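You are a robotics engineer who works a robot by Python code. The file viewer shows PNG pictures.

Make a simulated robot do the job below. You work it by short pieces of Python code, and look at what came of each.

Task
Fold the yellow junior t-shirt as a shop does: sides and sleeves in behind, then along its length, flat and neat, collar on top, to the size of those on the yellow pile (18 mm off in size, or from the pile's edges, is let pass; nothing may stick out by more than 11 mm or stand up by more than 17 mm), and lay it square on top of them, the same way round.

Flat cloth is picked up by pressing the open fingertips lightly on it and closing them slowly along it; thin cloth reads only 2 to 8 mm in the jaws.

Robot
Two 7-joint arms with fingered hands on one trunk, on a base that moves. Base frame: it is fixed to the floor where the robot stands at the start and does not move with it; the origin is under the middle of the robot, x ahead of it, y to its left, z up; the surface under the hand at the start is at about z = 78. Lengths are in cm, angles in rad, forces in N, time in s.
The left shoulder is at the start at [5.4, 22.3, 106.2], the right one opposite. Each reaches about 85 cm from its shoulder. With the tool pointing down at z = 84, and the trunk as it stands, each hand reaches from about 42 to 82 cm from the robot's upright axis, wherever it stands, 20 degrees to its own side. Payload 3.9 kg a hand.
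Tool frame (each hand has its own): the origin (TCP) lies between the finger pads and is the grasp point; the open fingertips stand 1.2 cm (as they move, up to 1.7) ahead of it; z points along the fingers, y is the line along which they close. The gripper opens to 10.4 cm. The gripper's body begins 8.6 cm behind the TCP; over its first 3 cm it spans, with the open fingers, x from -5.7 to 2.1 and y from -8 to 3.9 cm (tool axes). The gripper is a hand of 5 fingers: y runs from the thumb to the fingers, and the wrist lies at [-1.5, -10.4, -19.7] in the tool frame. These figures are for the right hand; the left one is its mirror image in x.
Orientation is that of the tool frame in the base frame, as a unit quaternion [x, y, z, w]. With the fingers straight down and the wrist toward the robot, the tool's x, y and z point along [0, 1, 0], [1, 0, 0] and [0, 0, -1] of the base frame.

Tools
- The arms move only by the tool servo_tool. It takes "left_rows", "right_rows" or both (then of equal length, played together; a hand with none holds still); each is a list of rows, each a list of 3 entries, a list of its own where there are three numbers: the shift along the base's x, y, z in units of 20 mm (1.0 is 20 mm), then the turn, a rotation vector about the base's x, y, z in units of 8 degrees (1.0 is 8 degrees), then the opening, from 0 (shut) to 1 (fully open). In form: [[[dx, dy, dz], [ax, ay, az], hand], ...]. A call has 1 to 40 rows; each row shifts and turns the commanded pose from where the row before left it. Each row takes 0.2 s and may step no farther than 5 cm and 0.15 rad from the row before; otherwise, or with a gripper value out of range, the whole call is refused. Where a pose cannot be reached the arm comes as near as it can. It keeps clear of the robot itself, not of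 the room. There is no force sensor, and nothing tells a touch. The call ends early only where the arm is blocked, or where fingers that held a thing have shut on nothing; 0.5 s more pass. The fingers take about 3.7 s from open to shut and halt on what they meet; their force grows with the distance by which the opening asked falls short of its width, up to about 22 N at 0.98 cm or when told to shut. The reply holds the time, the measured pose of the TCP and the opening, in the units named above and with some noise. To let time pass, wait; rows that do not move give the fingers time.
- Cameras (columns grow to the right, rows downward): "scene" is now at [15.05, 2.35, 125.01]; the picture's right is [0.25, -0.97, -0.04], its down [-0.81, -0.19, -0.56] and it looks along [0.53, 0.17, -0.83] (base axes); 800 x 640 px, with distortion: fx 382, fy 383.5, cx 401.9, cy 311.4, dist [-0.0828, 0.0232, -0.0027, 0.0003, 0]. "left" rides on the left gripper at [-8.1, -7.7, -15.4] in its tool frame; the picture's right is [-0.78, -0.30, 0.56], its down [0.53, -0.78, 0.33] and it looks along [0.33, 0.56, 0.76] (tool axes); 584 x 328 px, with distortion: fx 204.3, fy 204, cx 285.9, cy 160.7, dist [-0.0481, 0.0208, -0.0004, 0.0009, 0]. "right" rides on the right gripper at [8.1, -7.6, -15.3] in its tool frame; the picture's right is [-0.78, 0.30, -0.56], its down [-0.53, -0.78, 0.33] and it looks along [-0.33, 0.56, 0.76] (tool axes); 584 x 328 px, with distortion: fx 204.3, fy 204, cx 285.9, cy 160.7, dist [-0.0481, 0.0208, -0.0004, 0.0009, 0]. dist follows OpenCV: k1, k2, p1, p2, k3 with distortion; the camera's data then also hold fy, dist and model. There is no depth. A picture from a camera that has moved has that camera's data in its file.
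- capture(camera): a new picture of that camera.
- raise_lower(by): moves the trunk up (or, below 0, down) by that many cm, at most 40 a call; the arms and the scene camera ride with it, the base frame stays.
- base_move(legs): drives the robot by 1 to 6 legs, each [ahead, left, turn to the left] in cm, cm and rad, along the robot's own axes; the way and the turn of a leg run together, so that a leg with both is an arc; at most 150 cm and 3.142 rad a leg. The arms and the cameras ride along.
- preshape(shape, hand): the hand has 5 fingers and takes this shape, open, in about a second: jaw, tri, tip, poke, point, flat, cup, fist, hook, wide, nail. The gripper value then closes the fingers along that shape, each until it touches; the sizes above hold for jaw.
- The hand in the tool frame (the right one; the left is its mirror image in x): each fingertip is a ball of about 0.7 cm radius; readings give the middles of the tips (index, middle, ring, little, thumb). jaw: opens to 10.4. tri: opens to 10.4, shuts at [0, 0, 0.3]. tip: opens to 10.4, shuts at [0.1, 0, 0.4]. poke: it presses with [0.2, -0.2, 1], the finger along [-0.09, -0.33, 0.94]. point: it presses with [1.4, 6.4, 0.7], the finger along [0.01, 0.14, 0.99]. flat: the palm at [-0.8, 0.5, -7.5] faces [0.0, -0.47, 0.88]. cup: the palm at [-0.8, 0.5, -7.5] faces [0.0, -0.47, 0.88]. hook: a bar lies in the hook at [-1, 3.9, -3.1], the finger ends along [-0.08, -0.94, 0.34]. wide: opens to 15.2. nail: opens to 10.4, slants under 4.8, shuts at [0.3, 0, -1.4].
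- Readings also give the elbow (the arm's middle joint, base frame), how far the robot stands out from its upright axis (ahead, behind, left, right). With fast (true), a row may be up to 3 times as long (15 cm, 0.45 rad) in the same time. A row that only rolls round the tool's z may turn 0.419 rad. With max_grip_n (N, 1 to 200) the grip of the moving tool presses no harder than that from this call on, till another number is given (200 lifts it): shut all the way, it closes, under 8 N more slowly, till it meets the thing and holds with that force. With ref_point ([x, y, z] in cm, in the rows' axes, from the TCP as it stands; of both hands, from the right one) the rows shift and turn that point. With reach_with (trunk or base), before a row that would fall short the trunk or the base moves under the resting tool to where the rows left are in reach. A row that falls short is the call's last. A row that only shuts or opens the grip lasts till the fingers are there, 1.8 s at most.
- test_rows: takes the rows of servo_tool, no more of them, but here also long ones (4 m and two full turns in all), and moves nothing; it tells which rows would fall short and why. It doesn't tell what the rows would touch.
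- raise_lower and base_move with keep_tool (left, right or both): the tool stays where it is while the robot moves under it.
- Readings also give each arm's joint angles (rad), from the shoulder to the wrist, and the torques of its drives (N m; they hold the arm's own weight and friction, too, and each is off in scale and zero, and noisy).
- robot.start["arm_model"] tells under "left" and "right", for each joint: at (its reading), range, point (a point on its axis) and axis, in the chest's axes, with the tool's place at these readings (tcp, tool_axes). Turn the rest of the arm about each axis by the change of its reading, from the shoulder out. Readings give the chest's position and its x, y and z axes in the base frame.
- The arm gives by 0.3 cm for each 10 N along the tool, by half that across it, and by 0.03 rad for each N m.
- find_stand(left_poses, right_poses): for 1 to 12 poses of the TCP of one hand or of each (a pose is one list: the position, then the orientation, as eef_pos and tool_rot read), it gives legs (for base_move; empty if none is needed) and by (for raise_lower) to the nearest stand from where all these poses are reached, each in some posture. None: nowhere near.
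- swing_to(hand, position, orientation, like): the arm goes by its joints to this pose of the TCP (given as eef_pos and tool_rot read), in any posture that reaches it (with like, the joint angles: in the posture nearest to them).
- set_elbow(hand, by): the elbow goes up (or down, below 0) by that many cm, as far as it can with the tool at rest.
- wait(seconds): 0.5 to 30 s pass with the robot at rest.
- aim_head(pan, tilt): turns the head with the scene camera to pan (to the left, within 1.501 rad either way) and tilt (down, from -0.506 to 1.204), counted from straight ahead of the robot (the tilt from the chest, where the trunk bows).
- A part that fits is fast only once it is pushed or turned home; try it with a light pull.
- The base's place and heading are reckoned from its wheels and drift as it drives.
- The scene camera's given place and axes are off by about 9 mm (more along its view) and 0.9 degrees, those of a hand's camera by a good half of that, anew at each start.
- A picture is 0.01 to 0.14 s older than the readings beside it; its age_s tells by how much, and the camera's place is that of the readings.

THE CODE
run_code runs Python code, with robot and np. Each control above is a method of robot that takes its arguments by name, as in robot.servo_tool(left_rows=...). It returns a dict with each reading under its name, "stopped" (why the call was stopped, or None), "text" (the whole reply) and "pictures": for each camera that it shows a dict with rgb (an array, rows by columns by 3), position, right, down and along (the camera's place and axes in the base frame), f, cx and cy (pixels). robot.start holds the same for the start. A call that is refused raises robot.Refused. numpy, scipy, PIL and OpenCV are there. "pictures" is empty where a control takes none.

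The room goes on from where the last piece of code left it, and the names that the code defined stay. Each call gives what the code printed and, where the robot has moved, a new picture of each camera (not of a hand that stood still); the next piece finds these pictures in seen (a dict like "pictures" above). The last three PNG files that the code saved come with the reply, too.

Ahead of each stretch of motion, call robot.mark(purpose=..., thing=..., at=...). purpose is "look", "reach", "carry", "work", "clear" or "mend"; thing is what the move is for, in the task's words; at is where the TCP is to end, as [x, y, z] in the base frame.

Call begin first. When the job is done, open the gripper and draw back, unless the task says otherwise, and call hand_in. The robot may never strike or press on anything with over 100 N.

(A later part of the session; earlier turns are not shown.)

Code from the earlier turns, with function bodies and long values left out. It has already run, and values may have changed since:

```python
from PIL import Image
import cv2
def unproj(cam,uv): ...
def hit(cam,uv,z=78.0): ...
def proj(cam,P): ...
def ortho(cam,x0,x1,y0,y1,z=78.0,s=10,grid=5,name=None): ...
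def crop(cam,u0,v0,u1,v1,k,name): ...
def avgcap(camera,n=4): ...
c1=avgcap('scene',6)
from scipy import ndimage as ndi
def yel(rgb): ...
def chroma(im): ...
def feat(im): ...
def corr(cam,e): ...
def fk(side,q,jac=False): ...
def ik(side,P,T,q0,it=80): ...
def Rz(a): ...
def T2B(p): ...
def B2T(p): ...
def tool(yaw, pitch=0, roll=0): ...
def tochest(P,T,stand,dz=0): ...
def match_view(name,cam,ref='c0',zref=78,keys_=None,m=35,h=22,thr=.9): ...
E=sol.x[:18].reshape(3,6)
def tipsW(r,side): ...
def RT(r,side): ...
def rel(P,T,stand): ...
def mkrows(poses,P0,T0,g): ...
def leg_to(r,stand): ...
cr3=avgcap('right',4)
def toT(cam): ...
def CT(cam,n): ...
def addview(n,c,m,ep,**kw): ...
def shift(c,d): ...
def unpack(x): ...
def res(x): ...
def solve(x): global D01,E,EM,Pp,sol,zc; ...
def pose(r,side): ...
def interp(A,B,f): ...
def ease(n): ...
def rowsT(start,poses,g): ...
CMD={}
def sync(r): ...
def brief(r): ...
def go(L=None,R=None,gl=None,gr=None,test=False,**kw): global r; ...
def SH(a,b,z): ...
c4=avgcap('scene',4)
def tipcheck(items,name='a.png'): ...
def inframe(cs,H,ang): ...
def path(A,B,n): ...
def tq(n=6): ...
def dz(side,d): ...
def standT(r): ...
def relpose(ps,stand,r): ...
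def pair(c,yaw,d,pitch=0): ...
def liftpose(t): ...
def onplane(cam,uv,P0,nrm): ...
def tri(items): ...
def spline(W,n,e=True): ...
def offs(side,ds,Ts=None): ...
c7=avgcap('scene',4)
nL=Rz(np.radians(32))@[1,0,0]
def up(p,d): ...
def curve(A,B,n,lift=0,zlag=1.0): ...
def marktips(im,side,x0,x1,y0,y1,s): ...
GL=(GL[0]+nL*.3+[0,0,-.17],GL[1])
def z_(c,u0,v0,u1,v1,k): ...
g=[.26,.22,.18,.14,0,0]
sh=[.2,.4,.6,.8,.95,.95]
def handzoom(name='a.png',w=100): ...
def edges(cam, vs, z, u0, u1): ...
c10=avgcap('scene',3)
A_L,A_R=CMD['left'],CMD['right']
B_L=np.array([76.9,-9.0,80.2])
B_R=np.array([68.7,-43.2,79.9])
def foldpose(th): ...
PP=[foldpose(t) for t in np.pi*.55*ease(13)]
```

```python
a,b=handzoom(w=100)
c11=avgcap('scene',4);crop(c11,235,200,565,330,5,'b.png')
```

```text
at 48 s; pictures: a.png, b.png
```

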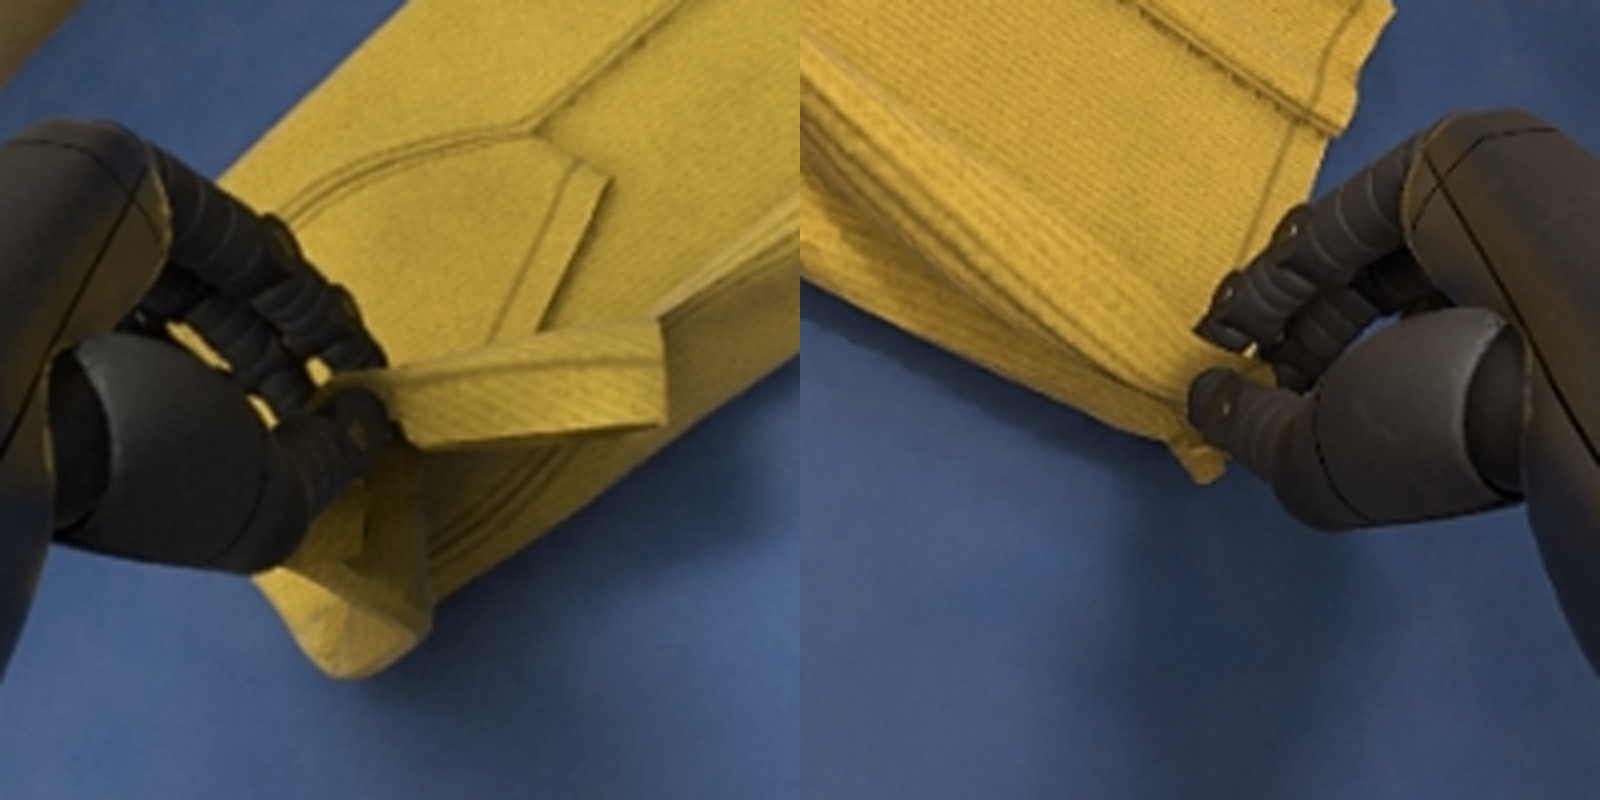

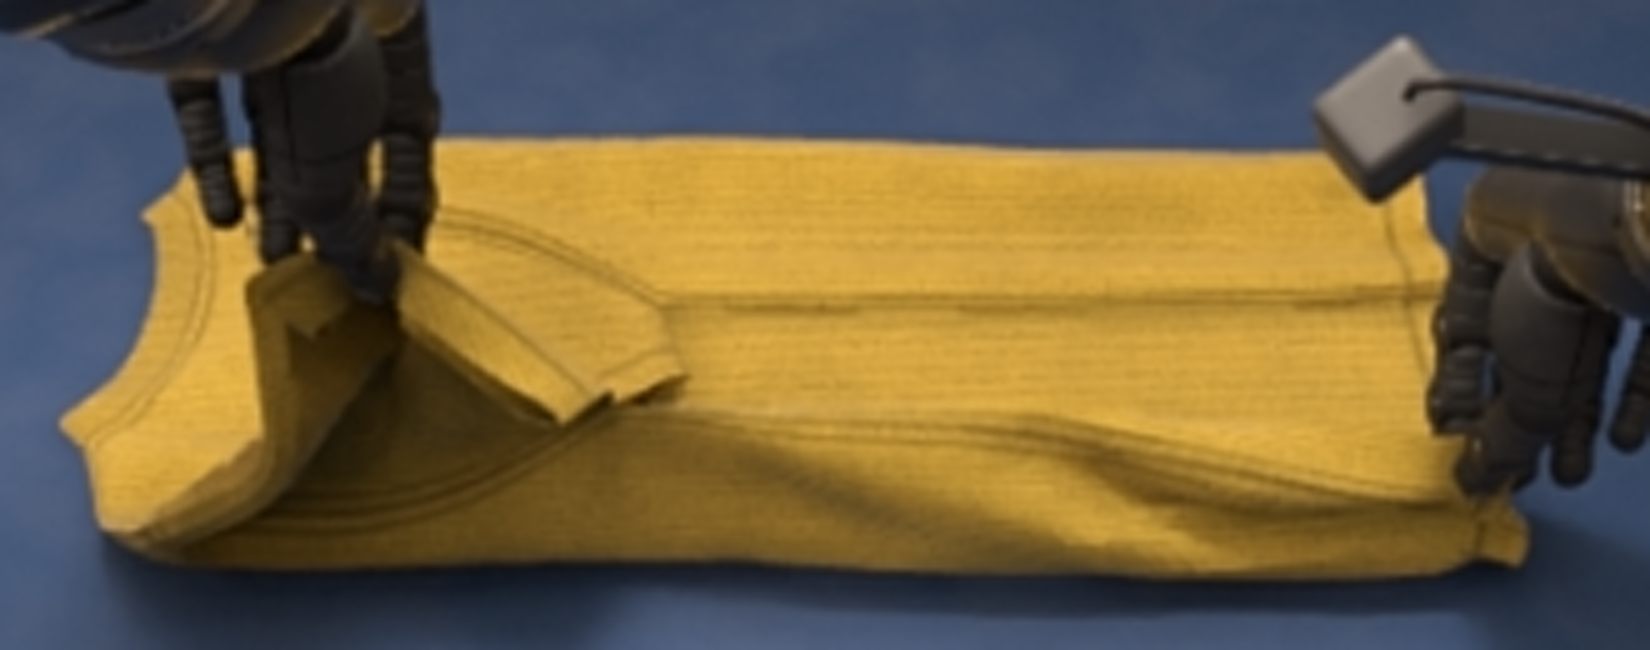

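```python
PP=[foldpose(min(t,np.pi-1e-9)) for t in np.pi*(.55+.45*ease(11))]
go([p[0] for p in PP],[p[1] for p in PP],0,0)
a,b=handzoom(w=100)
c12=avgcap('scene',4);crop(c12,235,200,565,330,5,'b.png')
ortho(CT(c12,'scene'),55,95,-55,10,z=78.5,s=18,name='o0.png');
```

```text
t 50.9 stopped None chest [18.63, -17.99, 106.81]
left [76.77 -9.02 80.33] err [-0.13 -0.02  0.13] [-0.   0.   0.1] w 0.43 q [1.656, 0.454, -1.611, 1.115, 1.499, -0.976, 0.103] 
   tips [[-0.63, 1.19, 0.49], [1.11, 0.73, 0.19], [2.73, 0.47, 0.0], [4.29, 0.7, -1.12], [-0.36, -0.11, 0.06]] tq [18.27, 1.0, 7.06, 2.64, -0.16, 0.71, 0.07]
right [ 68.53 -43.11  80.06] err [-0.17  0.09  0.16] [ 0.  -0.2  0. ] w 0.03 q [1.792, 0.78, -1.812, 1.646, -1.911, 1.11, -2.142] 
   tips [[0.4, 1.26, 0.54], [-1.14, 0.41, 0.21], [-2.71, 0.21, 0.04], [-4.35, 0.38, -1.13], [0.2, -0.01, -0.13]] tq [20.79, -0.57, 9.4, -0.77, -0.53, -0.36, 0.15]
at 51 s; pictures: scene, right, left, a.png, b.png, o0.png
```

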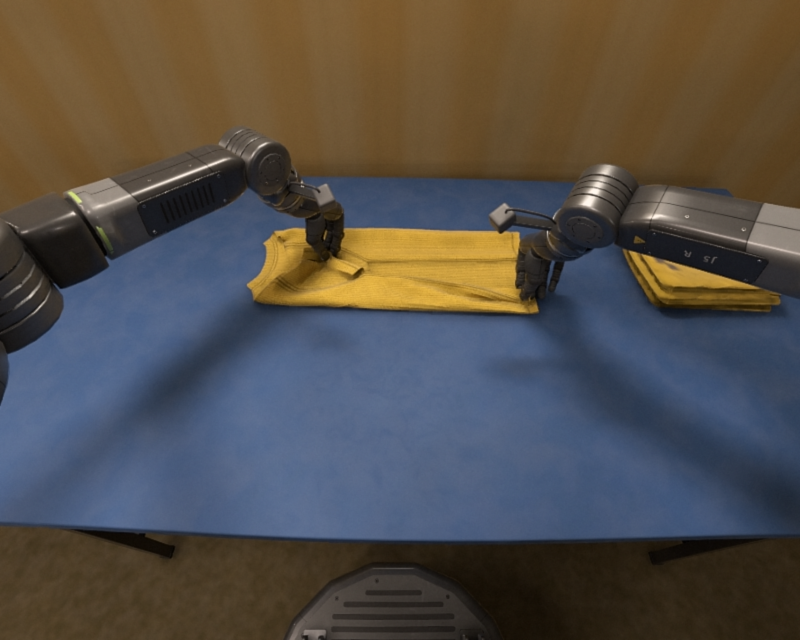

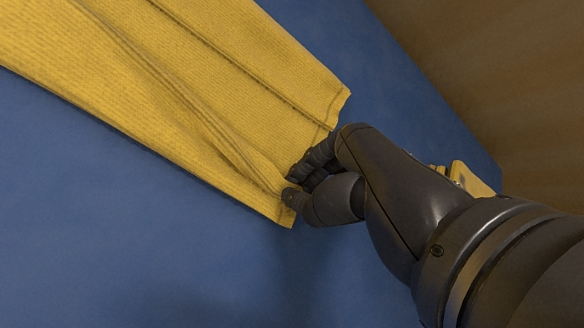

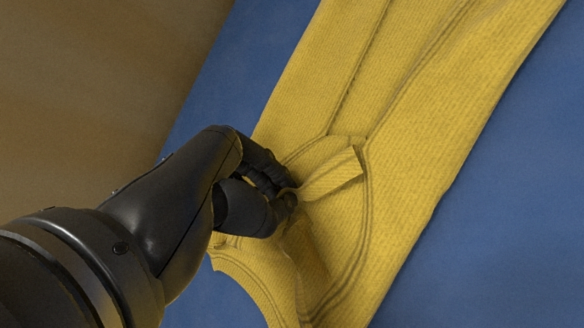

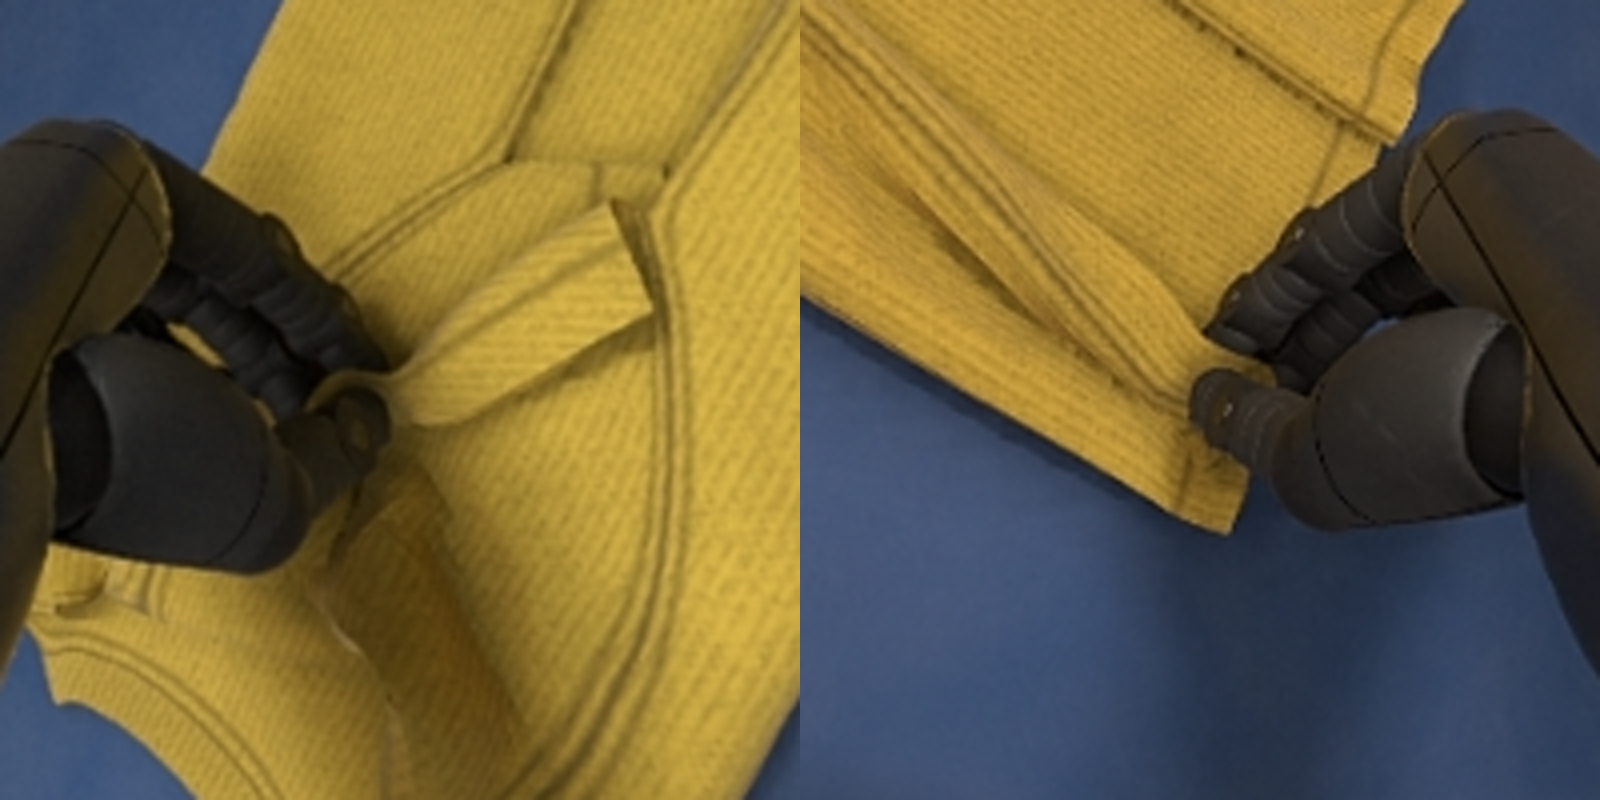

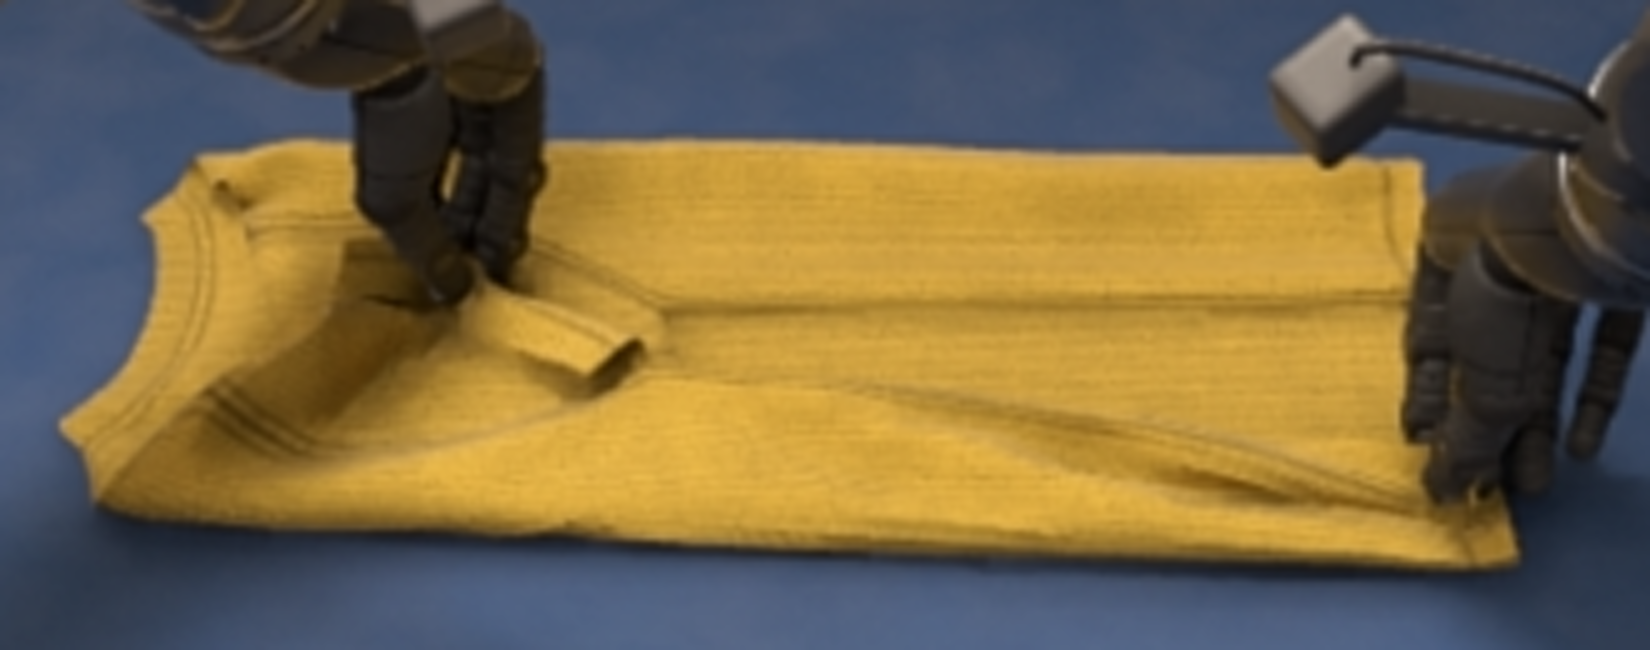

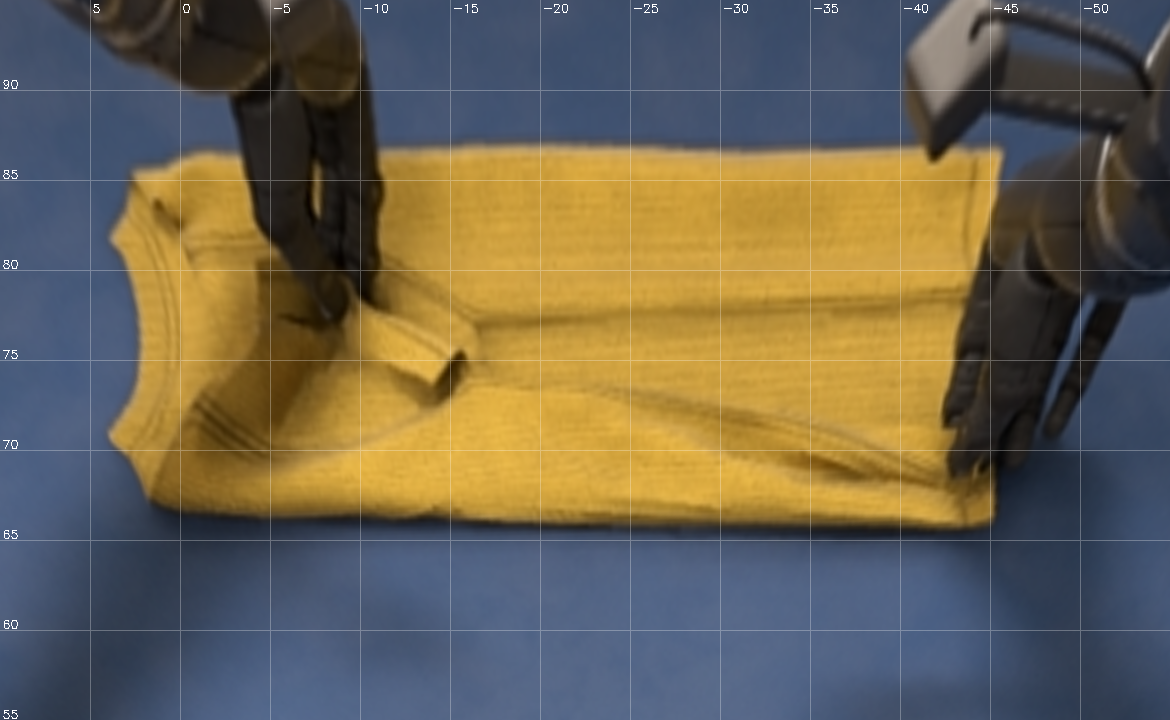

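```python
mL=Rz(np.radians(-25))@[1,0,0]
sl=[.3,.5,.7,1.0,1.3,1.7,2.6,3.8,5.0,6.0,6.3,6.0];zl=[0,0,0,0,0,0,0,0,.3,1.5,3.8,7]
sr=[.5,1.0,1.2,1.5,1.8,2.2,3.1,4.3,5.5,6.5,7,7];zr=[0,0,0,0,0,0,0,0,.3,1.5,3.8,7]
g=[0,0,.12,.18,.24,.28,.28,.28,.28,.28,.28,.28]
L=offs('left',[mL*a+[0,0,b] for a,b in zip(sl,zl)],[tool(-32,p) for p in [-8]*8+[-7,-5,-2,0]])
R=offs('right',[[a,0,b+.15] for a,b in zip(sr,zr)],[tool(0,p) for p in [-12,-12,-11,-10,-9,-8,-8,-8,-7,-5,-2,0]])
go(L,R,g,g,test=True)
robot.mark(purpose="clear",thing="sleeve and side of the t-shirt",at=T2B(L[-1][0]).tolist())
go(L,R,g,g)
c13=avgcap('scene',4);crop(c13,235,200,565,330,5,'b.png')
ortho(CT(c13,'scene'),55,95,-55,10,z=78.5,s=18,name='o0.png');
```

```text
every row is in reach
left fingertips at the last pose, as now bent (base frame): [[82.9, 12.8, 86.9], [82.8, 14.6, 87.2], [83.0, 16.2, 87.4], [83.6, 17.7, 88.6], [81.6, 13.4, 87.4]]
right fingertips at the last pose, as now bent (base frame): [[86.1, -17.6, 86.7], [85.6, -19.3, 87.0], [85.9, -20.9, 87.2], [86.6, -22.4, 88.4], [84.9, -18.2, 87.2]]
t 53.9 stopped None chest [18.63, -17.99, 106.79]
left [ 82.18 -11.61  87.36] err [-0.16 -0.07  0.16] [ 0.1 -0.1 -0. ] w 2.93 q [1.728, 0.337, -1.539, 0.904, 1.56, -0.951, -0.012] 
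   tips [[-0.62, 2.19, 0.37], [1.1, 2.15, 0.44], [2.66, 2.25, -0.05], [4.31, 2.36, -1.21], [-0.04, -2.24, 0.25]] tq [19.23, -0.06, 6.8, 2.28, 0.09, 0.83, 0.05]
right [ 75.54 -43.14  87.17] err [-0.16  0.06  0.12] [ 0.2 -0.   0.1] w 2.86 q [1.88, 0.73, -1.782, 1.525, -1.969, 1.047, -2.18] 
   tips [[0.58, 2.21, 0.41], [-1.08, 2.14, 0.39], [-2.72, 2.28, 0.02], [-4.21, 2.39, -1.22], [-0.02, -2.22, 0.27]] tq [22.1, -1.41, 9.88, -2.49, -0.51, -0.55, -0.02]
at 54 s; pictures: scene, right, left, b.png, o0.png
```

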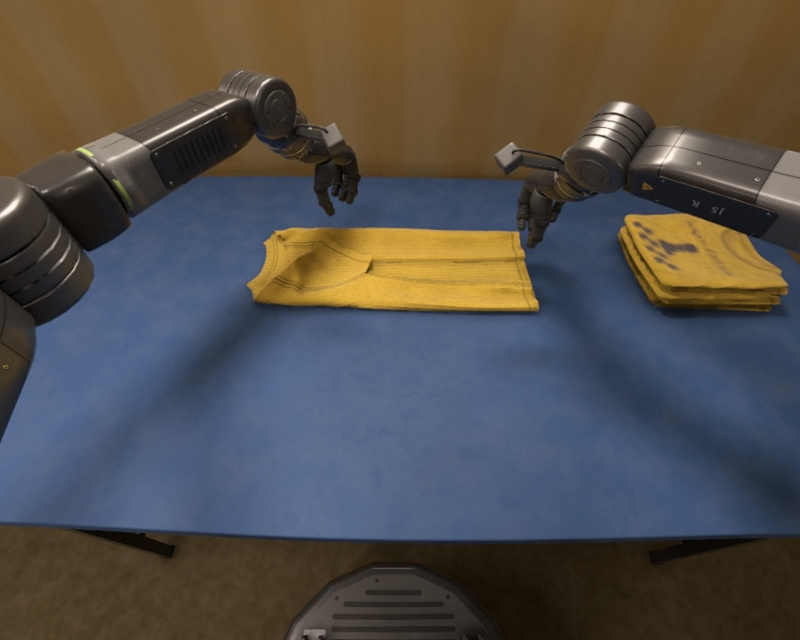

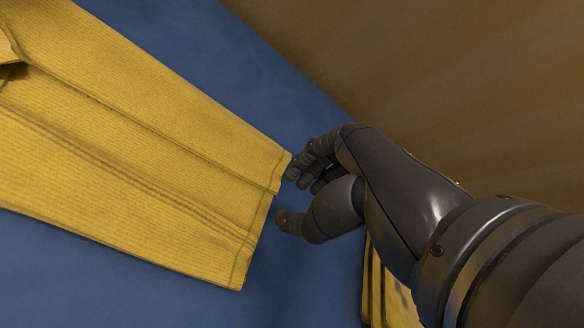

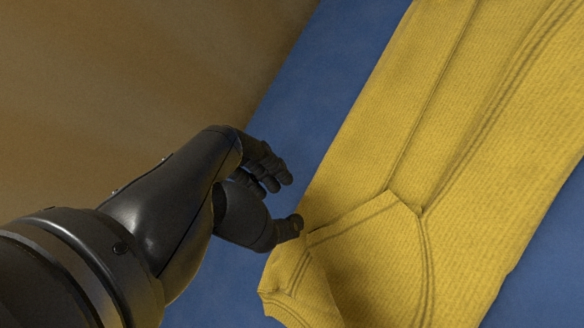

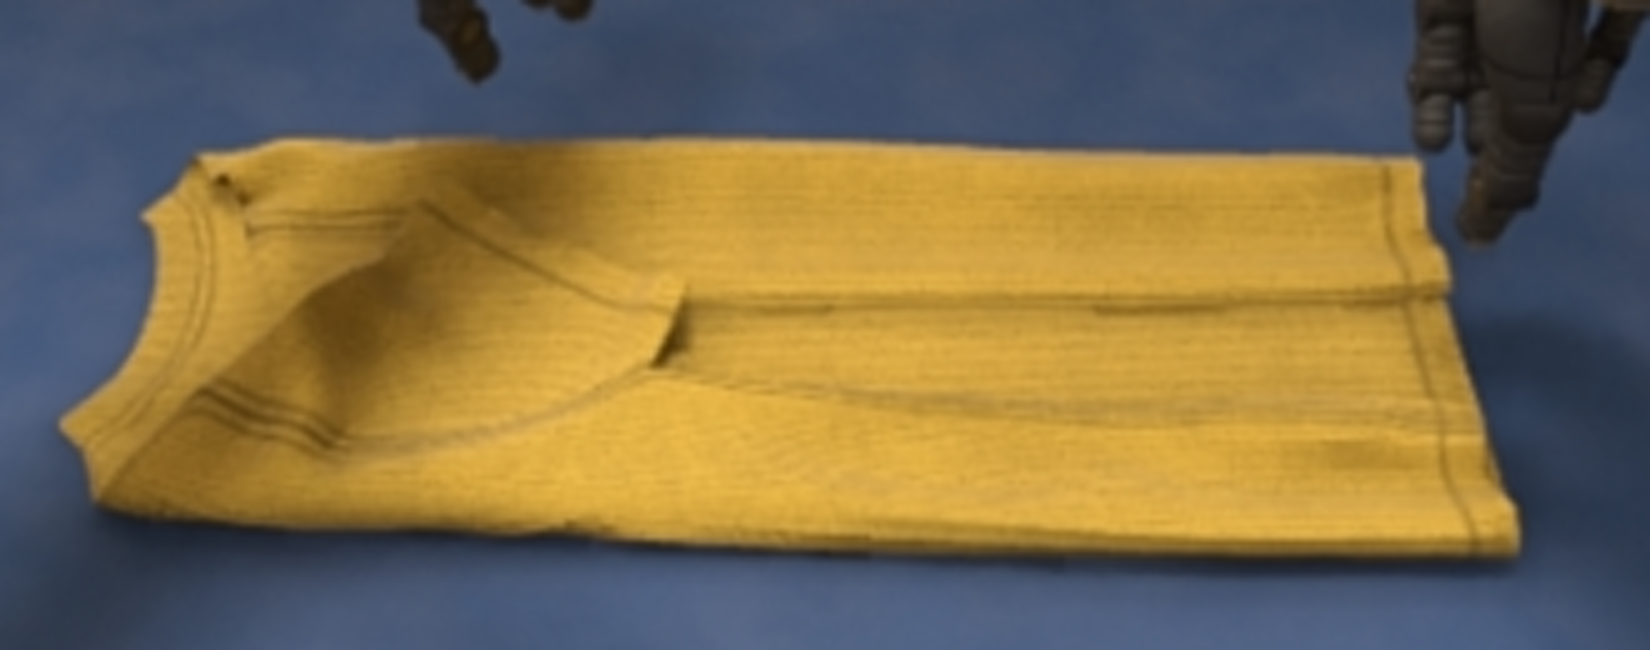

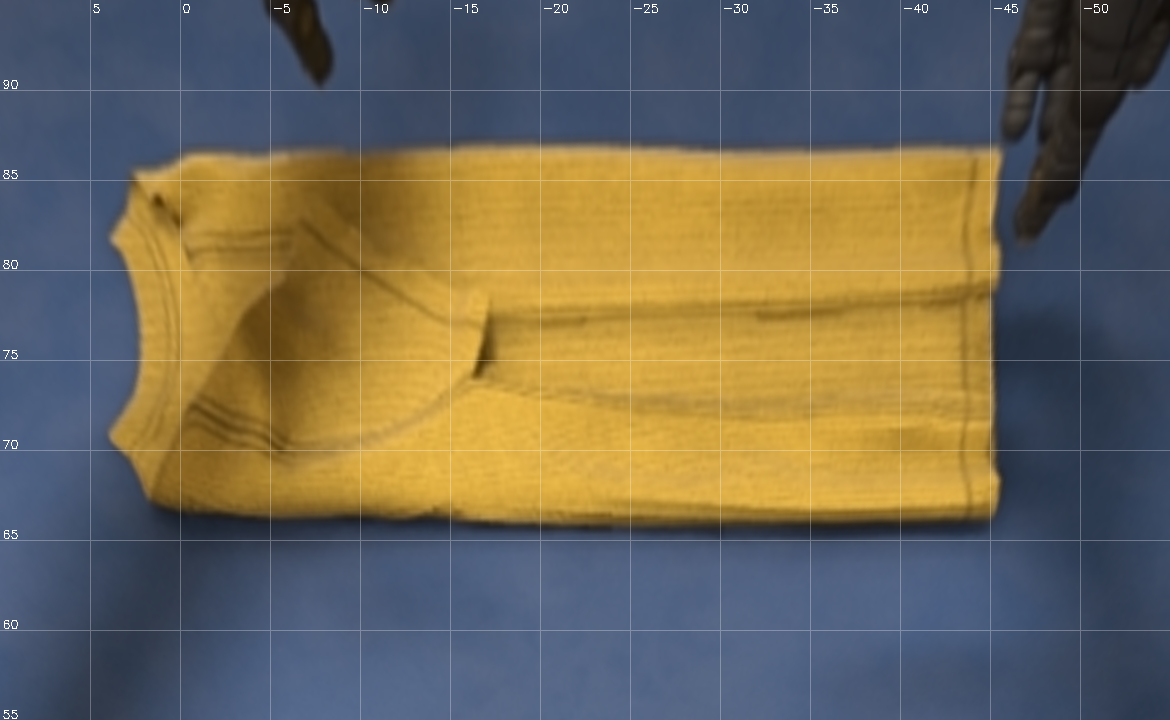

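```python
cl13=avgcap('left',5);cr13=avgcap('right',5)
S,Lc,Rc=CT(c13,'scene'),CT(cl13,'left'),CT(cr13,'right')
def enh(im,g=2.0):
    f=im.astype('f4');m=cv2.GaussianBlur(f,(0,0),25);return np.clip(m+(f-m)*g,0,255).astype('u1')
Image.fromarray(np.vstack([enh(ortho(c,62,90,-50,8,z=78.7,s=22,grid=0)) for c in (Lc,Rc)])).save('o0.png')
Image.fromarray(enh(z_(cl13,240,130,520,328,5))).save('a.png')
Image.fromarray(enh(z_(cr13,0,0,310,300,4))).save('b.png')
```

```text
at 54 s; pictures: o0.png, a.png, b.png
```

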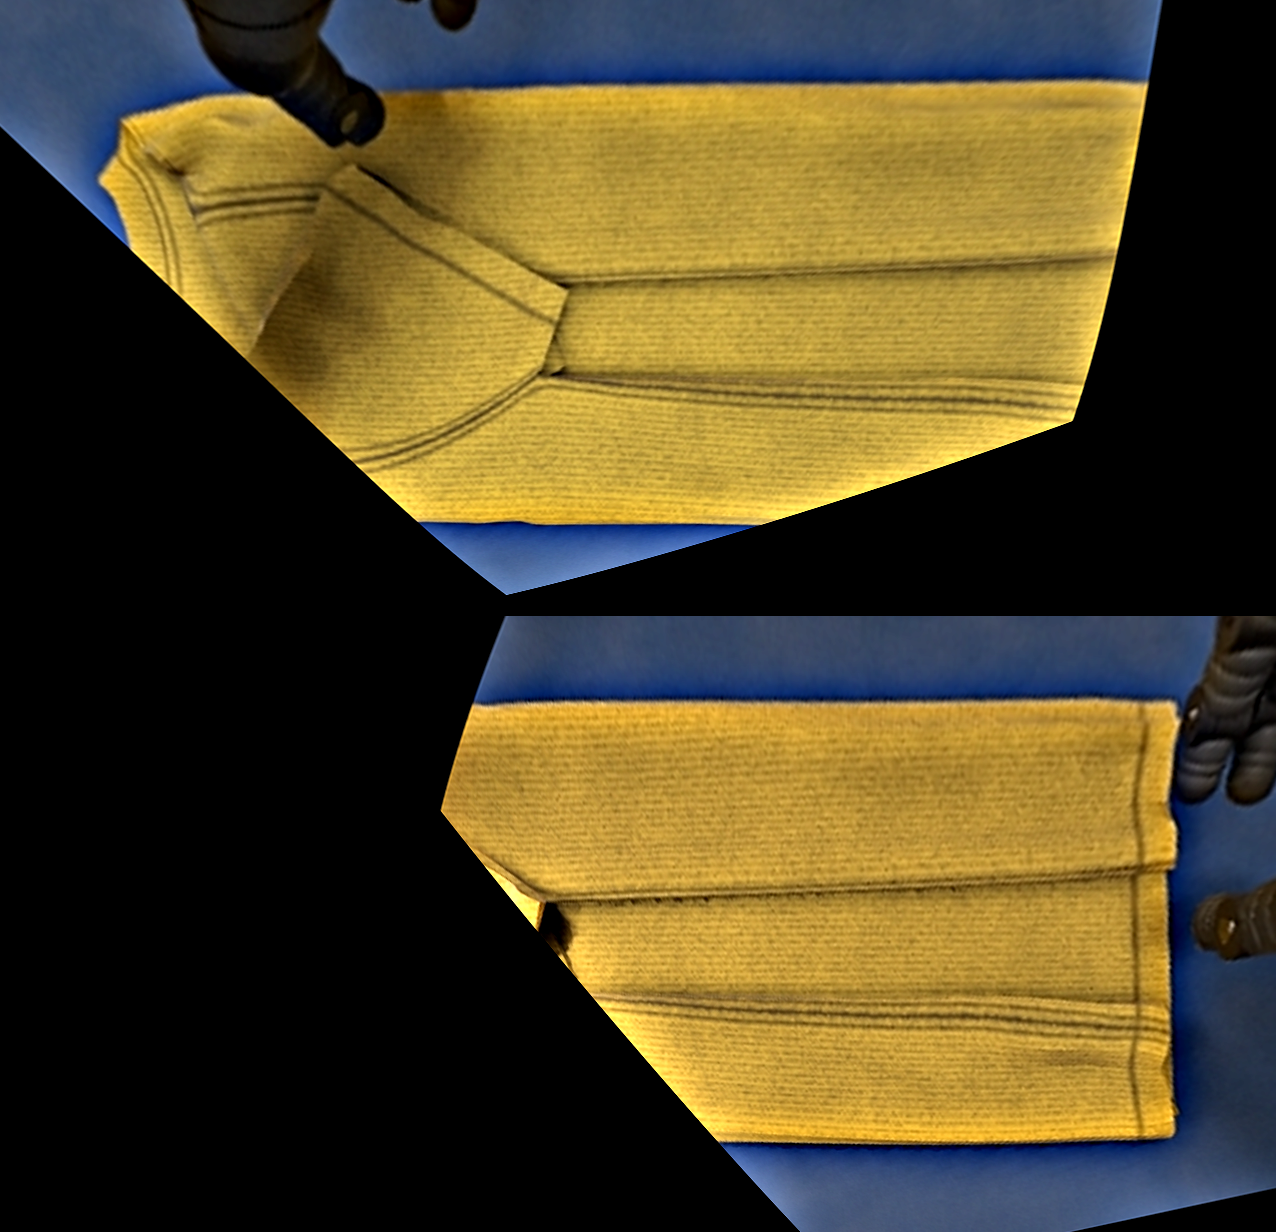

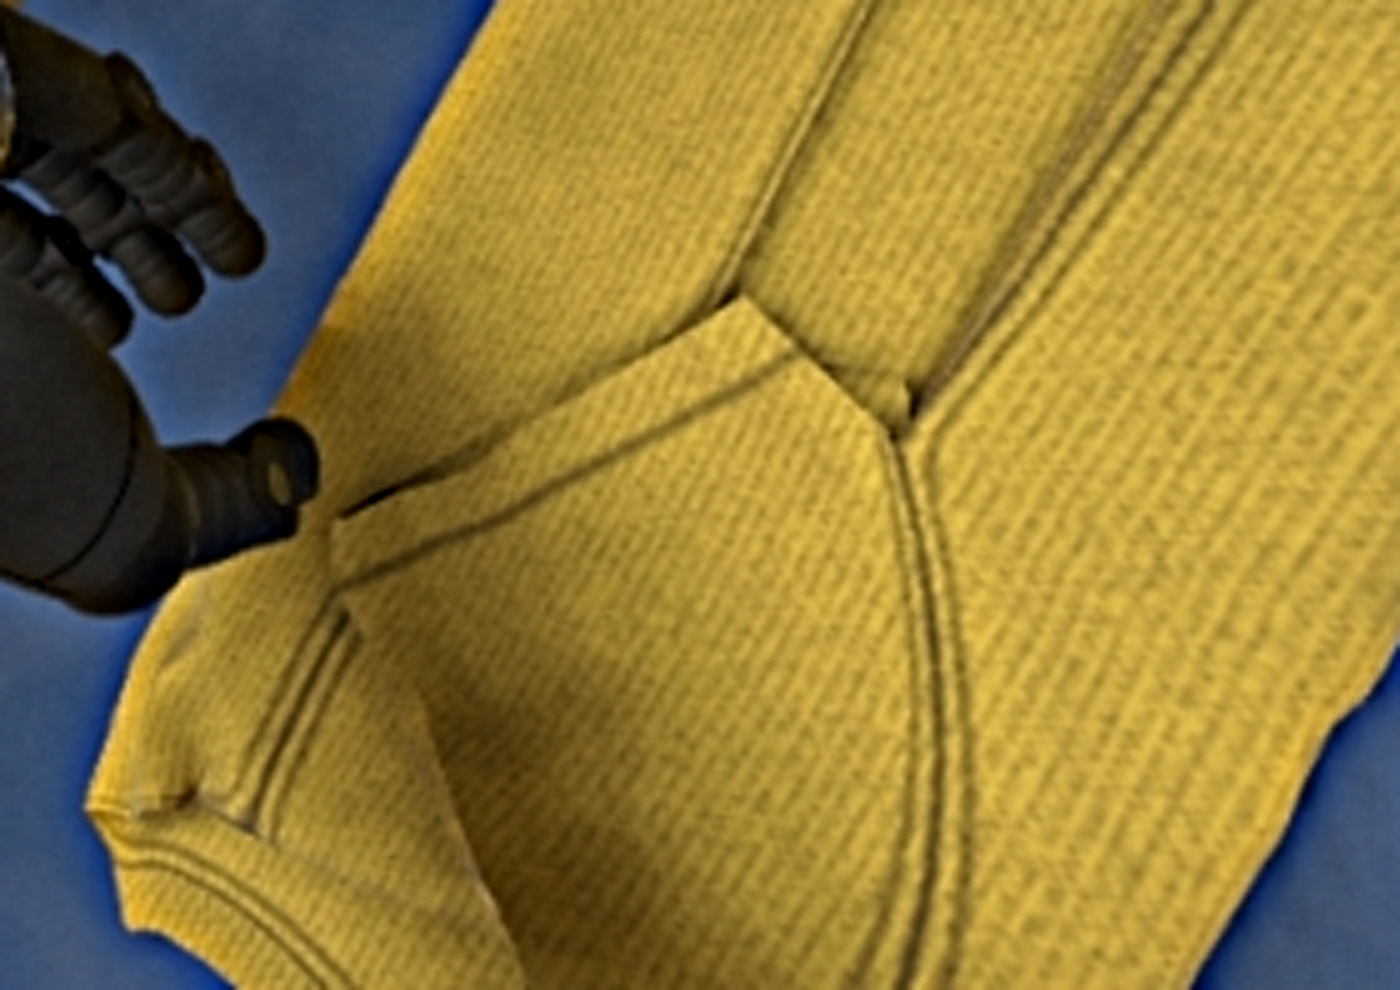

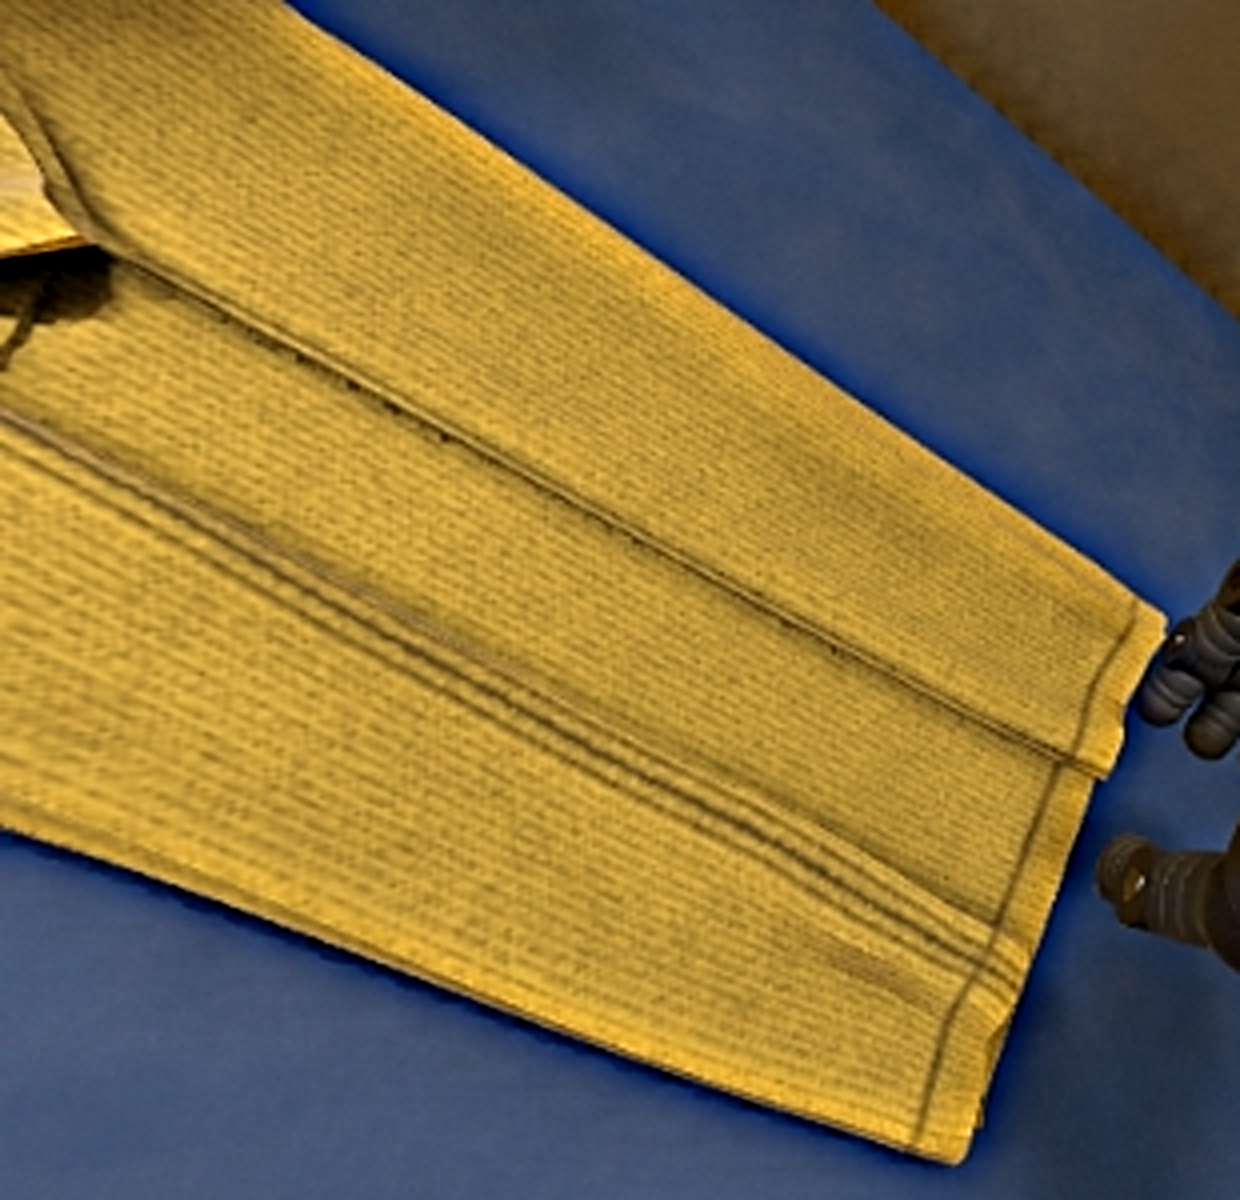

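```python
sc=lambda x,y:(235+(x+.5)/5-.5,200+(y+.5)/5-.5)
lc=lambda x,y:(240+(x+.5)/5-.5,130+(y+.5)/5-.5)
rc=lambda x,y:((x+.5)/4-.5,(y+.5)/4-.5)
for n,it in {'cuff corner':[(S,sc(685,283)),(Lc,lc(742,295)),(Rc,rc(100,240))],'tip seam':[(S,sc(418,203)),(Lc,lc(335,590))],'armpit':[(S,sc(650,368)),(Lc,lc(900,435))],
  'far shoulder':[(S,sc(195,158)),(Lc,lc(87,803))],'collar tip far':[(S,sc(140,217)),(Lc,lc(128,925))],'hem far':[(S,sc(1422,160)),(Rc,rc(1165,620))],'hem near':[(S,sc(1518,552)),(Rc,rc(965,1160))],'flap corner':[(S,sc(1450,295)),(Rc,rc(1105,778))],'seam end':[(S,sc(245,238)),(Lc,lc(258,825))]}.items():
    print(n,tri(it))
# sleeve top edge: intersect scene rays with the left camera's silhouette
eL_=[lc(*p) for p in [(345,600),(390,660),(425,705),(440,770),(470,860),(500,920),(520,970)]]
dl=unproj(Lc,eL_)
for p in [(400,235),(380,258),(340,275),(303,303),(260,340)]:
    d=unproj(S,[sc(*p)])[0];best=None
    for z in np.arange(78,83,.05):
        P=S['position']+d*(z-S['position'][2])/d[2];uv=proj(Lc,P)[0]
        ee=np.array(eL_);x=np.interp(uv[1],ee[:,1],ee[:,0]);e=abs(x-uv[0])
        if best is None or e<best[0]: best=(e,P,uv)
    print(p,best)
```

```text
cuff corner (array([ 76.581, -17.566,  79.992]), [array([1.2, 0.6]), array([-1.2,  0.2]), array([-2.9, -1.6])])
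tip seam (array([81.078, -7.088, 79.793]), [array([-0.1, -0. ]), array([ 0.1, -0.1])])
armpit (array([ 72.868, -16.484,  79.597]), [array([ 0.5, -0.1]), array([-0.2,  0.8])])
far shoulder (array([84.428,  2.227, 79.004]), [array([0.4, 0.3]), array([-0.6,  0.5])])
collar tip far (array([82.132,  4.09 , 77.964]), [array([0.4, 0.3]), array([-0.6,  0.4])])
hem far (array([ 85.391, -45.183,  79.404]), [array([-0.5,  0.1]), array([0.6, 0.3])])
hem near (array([ 66.484, -45.435,  78.396]), [array([ 0.9, -0.2]), array([-1.2, -0.5])])
flap corner (array([ 78.659, -45.355,  78.567]), [array([ 0.3, -0.1]), array([-0.4, -0.2])])
seam end (array([80.34 , -0.667, 78.481]), [array([1.1, 0.5]), array([-1.3,  1.3])])
(400, 235) (np.float64(0.04116723748921913), array([79.312, -6.721, 79.75 ]), array([316.456, 260.129]))
(380, 258) (np.float64(0.08183877536896489), array([77.528, -6.374, 80.2  ]), array([325.547, 274.348]))
(340, 275) (np.float64(0.06528304695262932), array([75.701, -5.423, 81.   ]), array([331.892, 296.673]))
(303, 303) (np.float64(0.054447817368952656), array([73.651, -4.642, 81.55 ]), array([343.429, 323.035]))
(260, 340) (np.float64(0.09924813286488643), array([73.172, -2.98 , 80.25 ]), array([343.501, 338.668]))
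at 54 s; pictures: none, as the robot has not moved
```

```python
V={'c1':toT(shift(corr(c1,E[0]),D01)),'c4':CT(c4,'scene'),'cr3':CT(cr3,'right'),'c13':CT(c13,'scene')}
rowsI=[]
for zp in (82.0,83.0,84.0):
    rowsI.append(np.hstack([ortho(c,63,93,-95,-60,z=zp,s=12) for c in V.values()]))
Image.fromarray(np.vstack(rowsI)).save('o0.png')
crop(c13,610,200,800,320,8,'a.png')
print({k:v['position'] for k,v in V.items()})
```

```text
{'c1': array([ 12.615,  -7.536, 125.41 ]), 'c4': array([ 26.451,   9.626, 125.183]), 'cr3': array([ 44.896, -18.189, 121.803]), 'c13': array([ 26.031, -23.108, 125.513])}
at 54 s; pictures: o0.png, a.png
```

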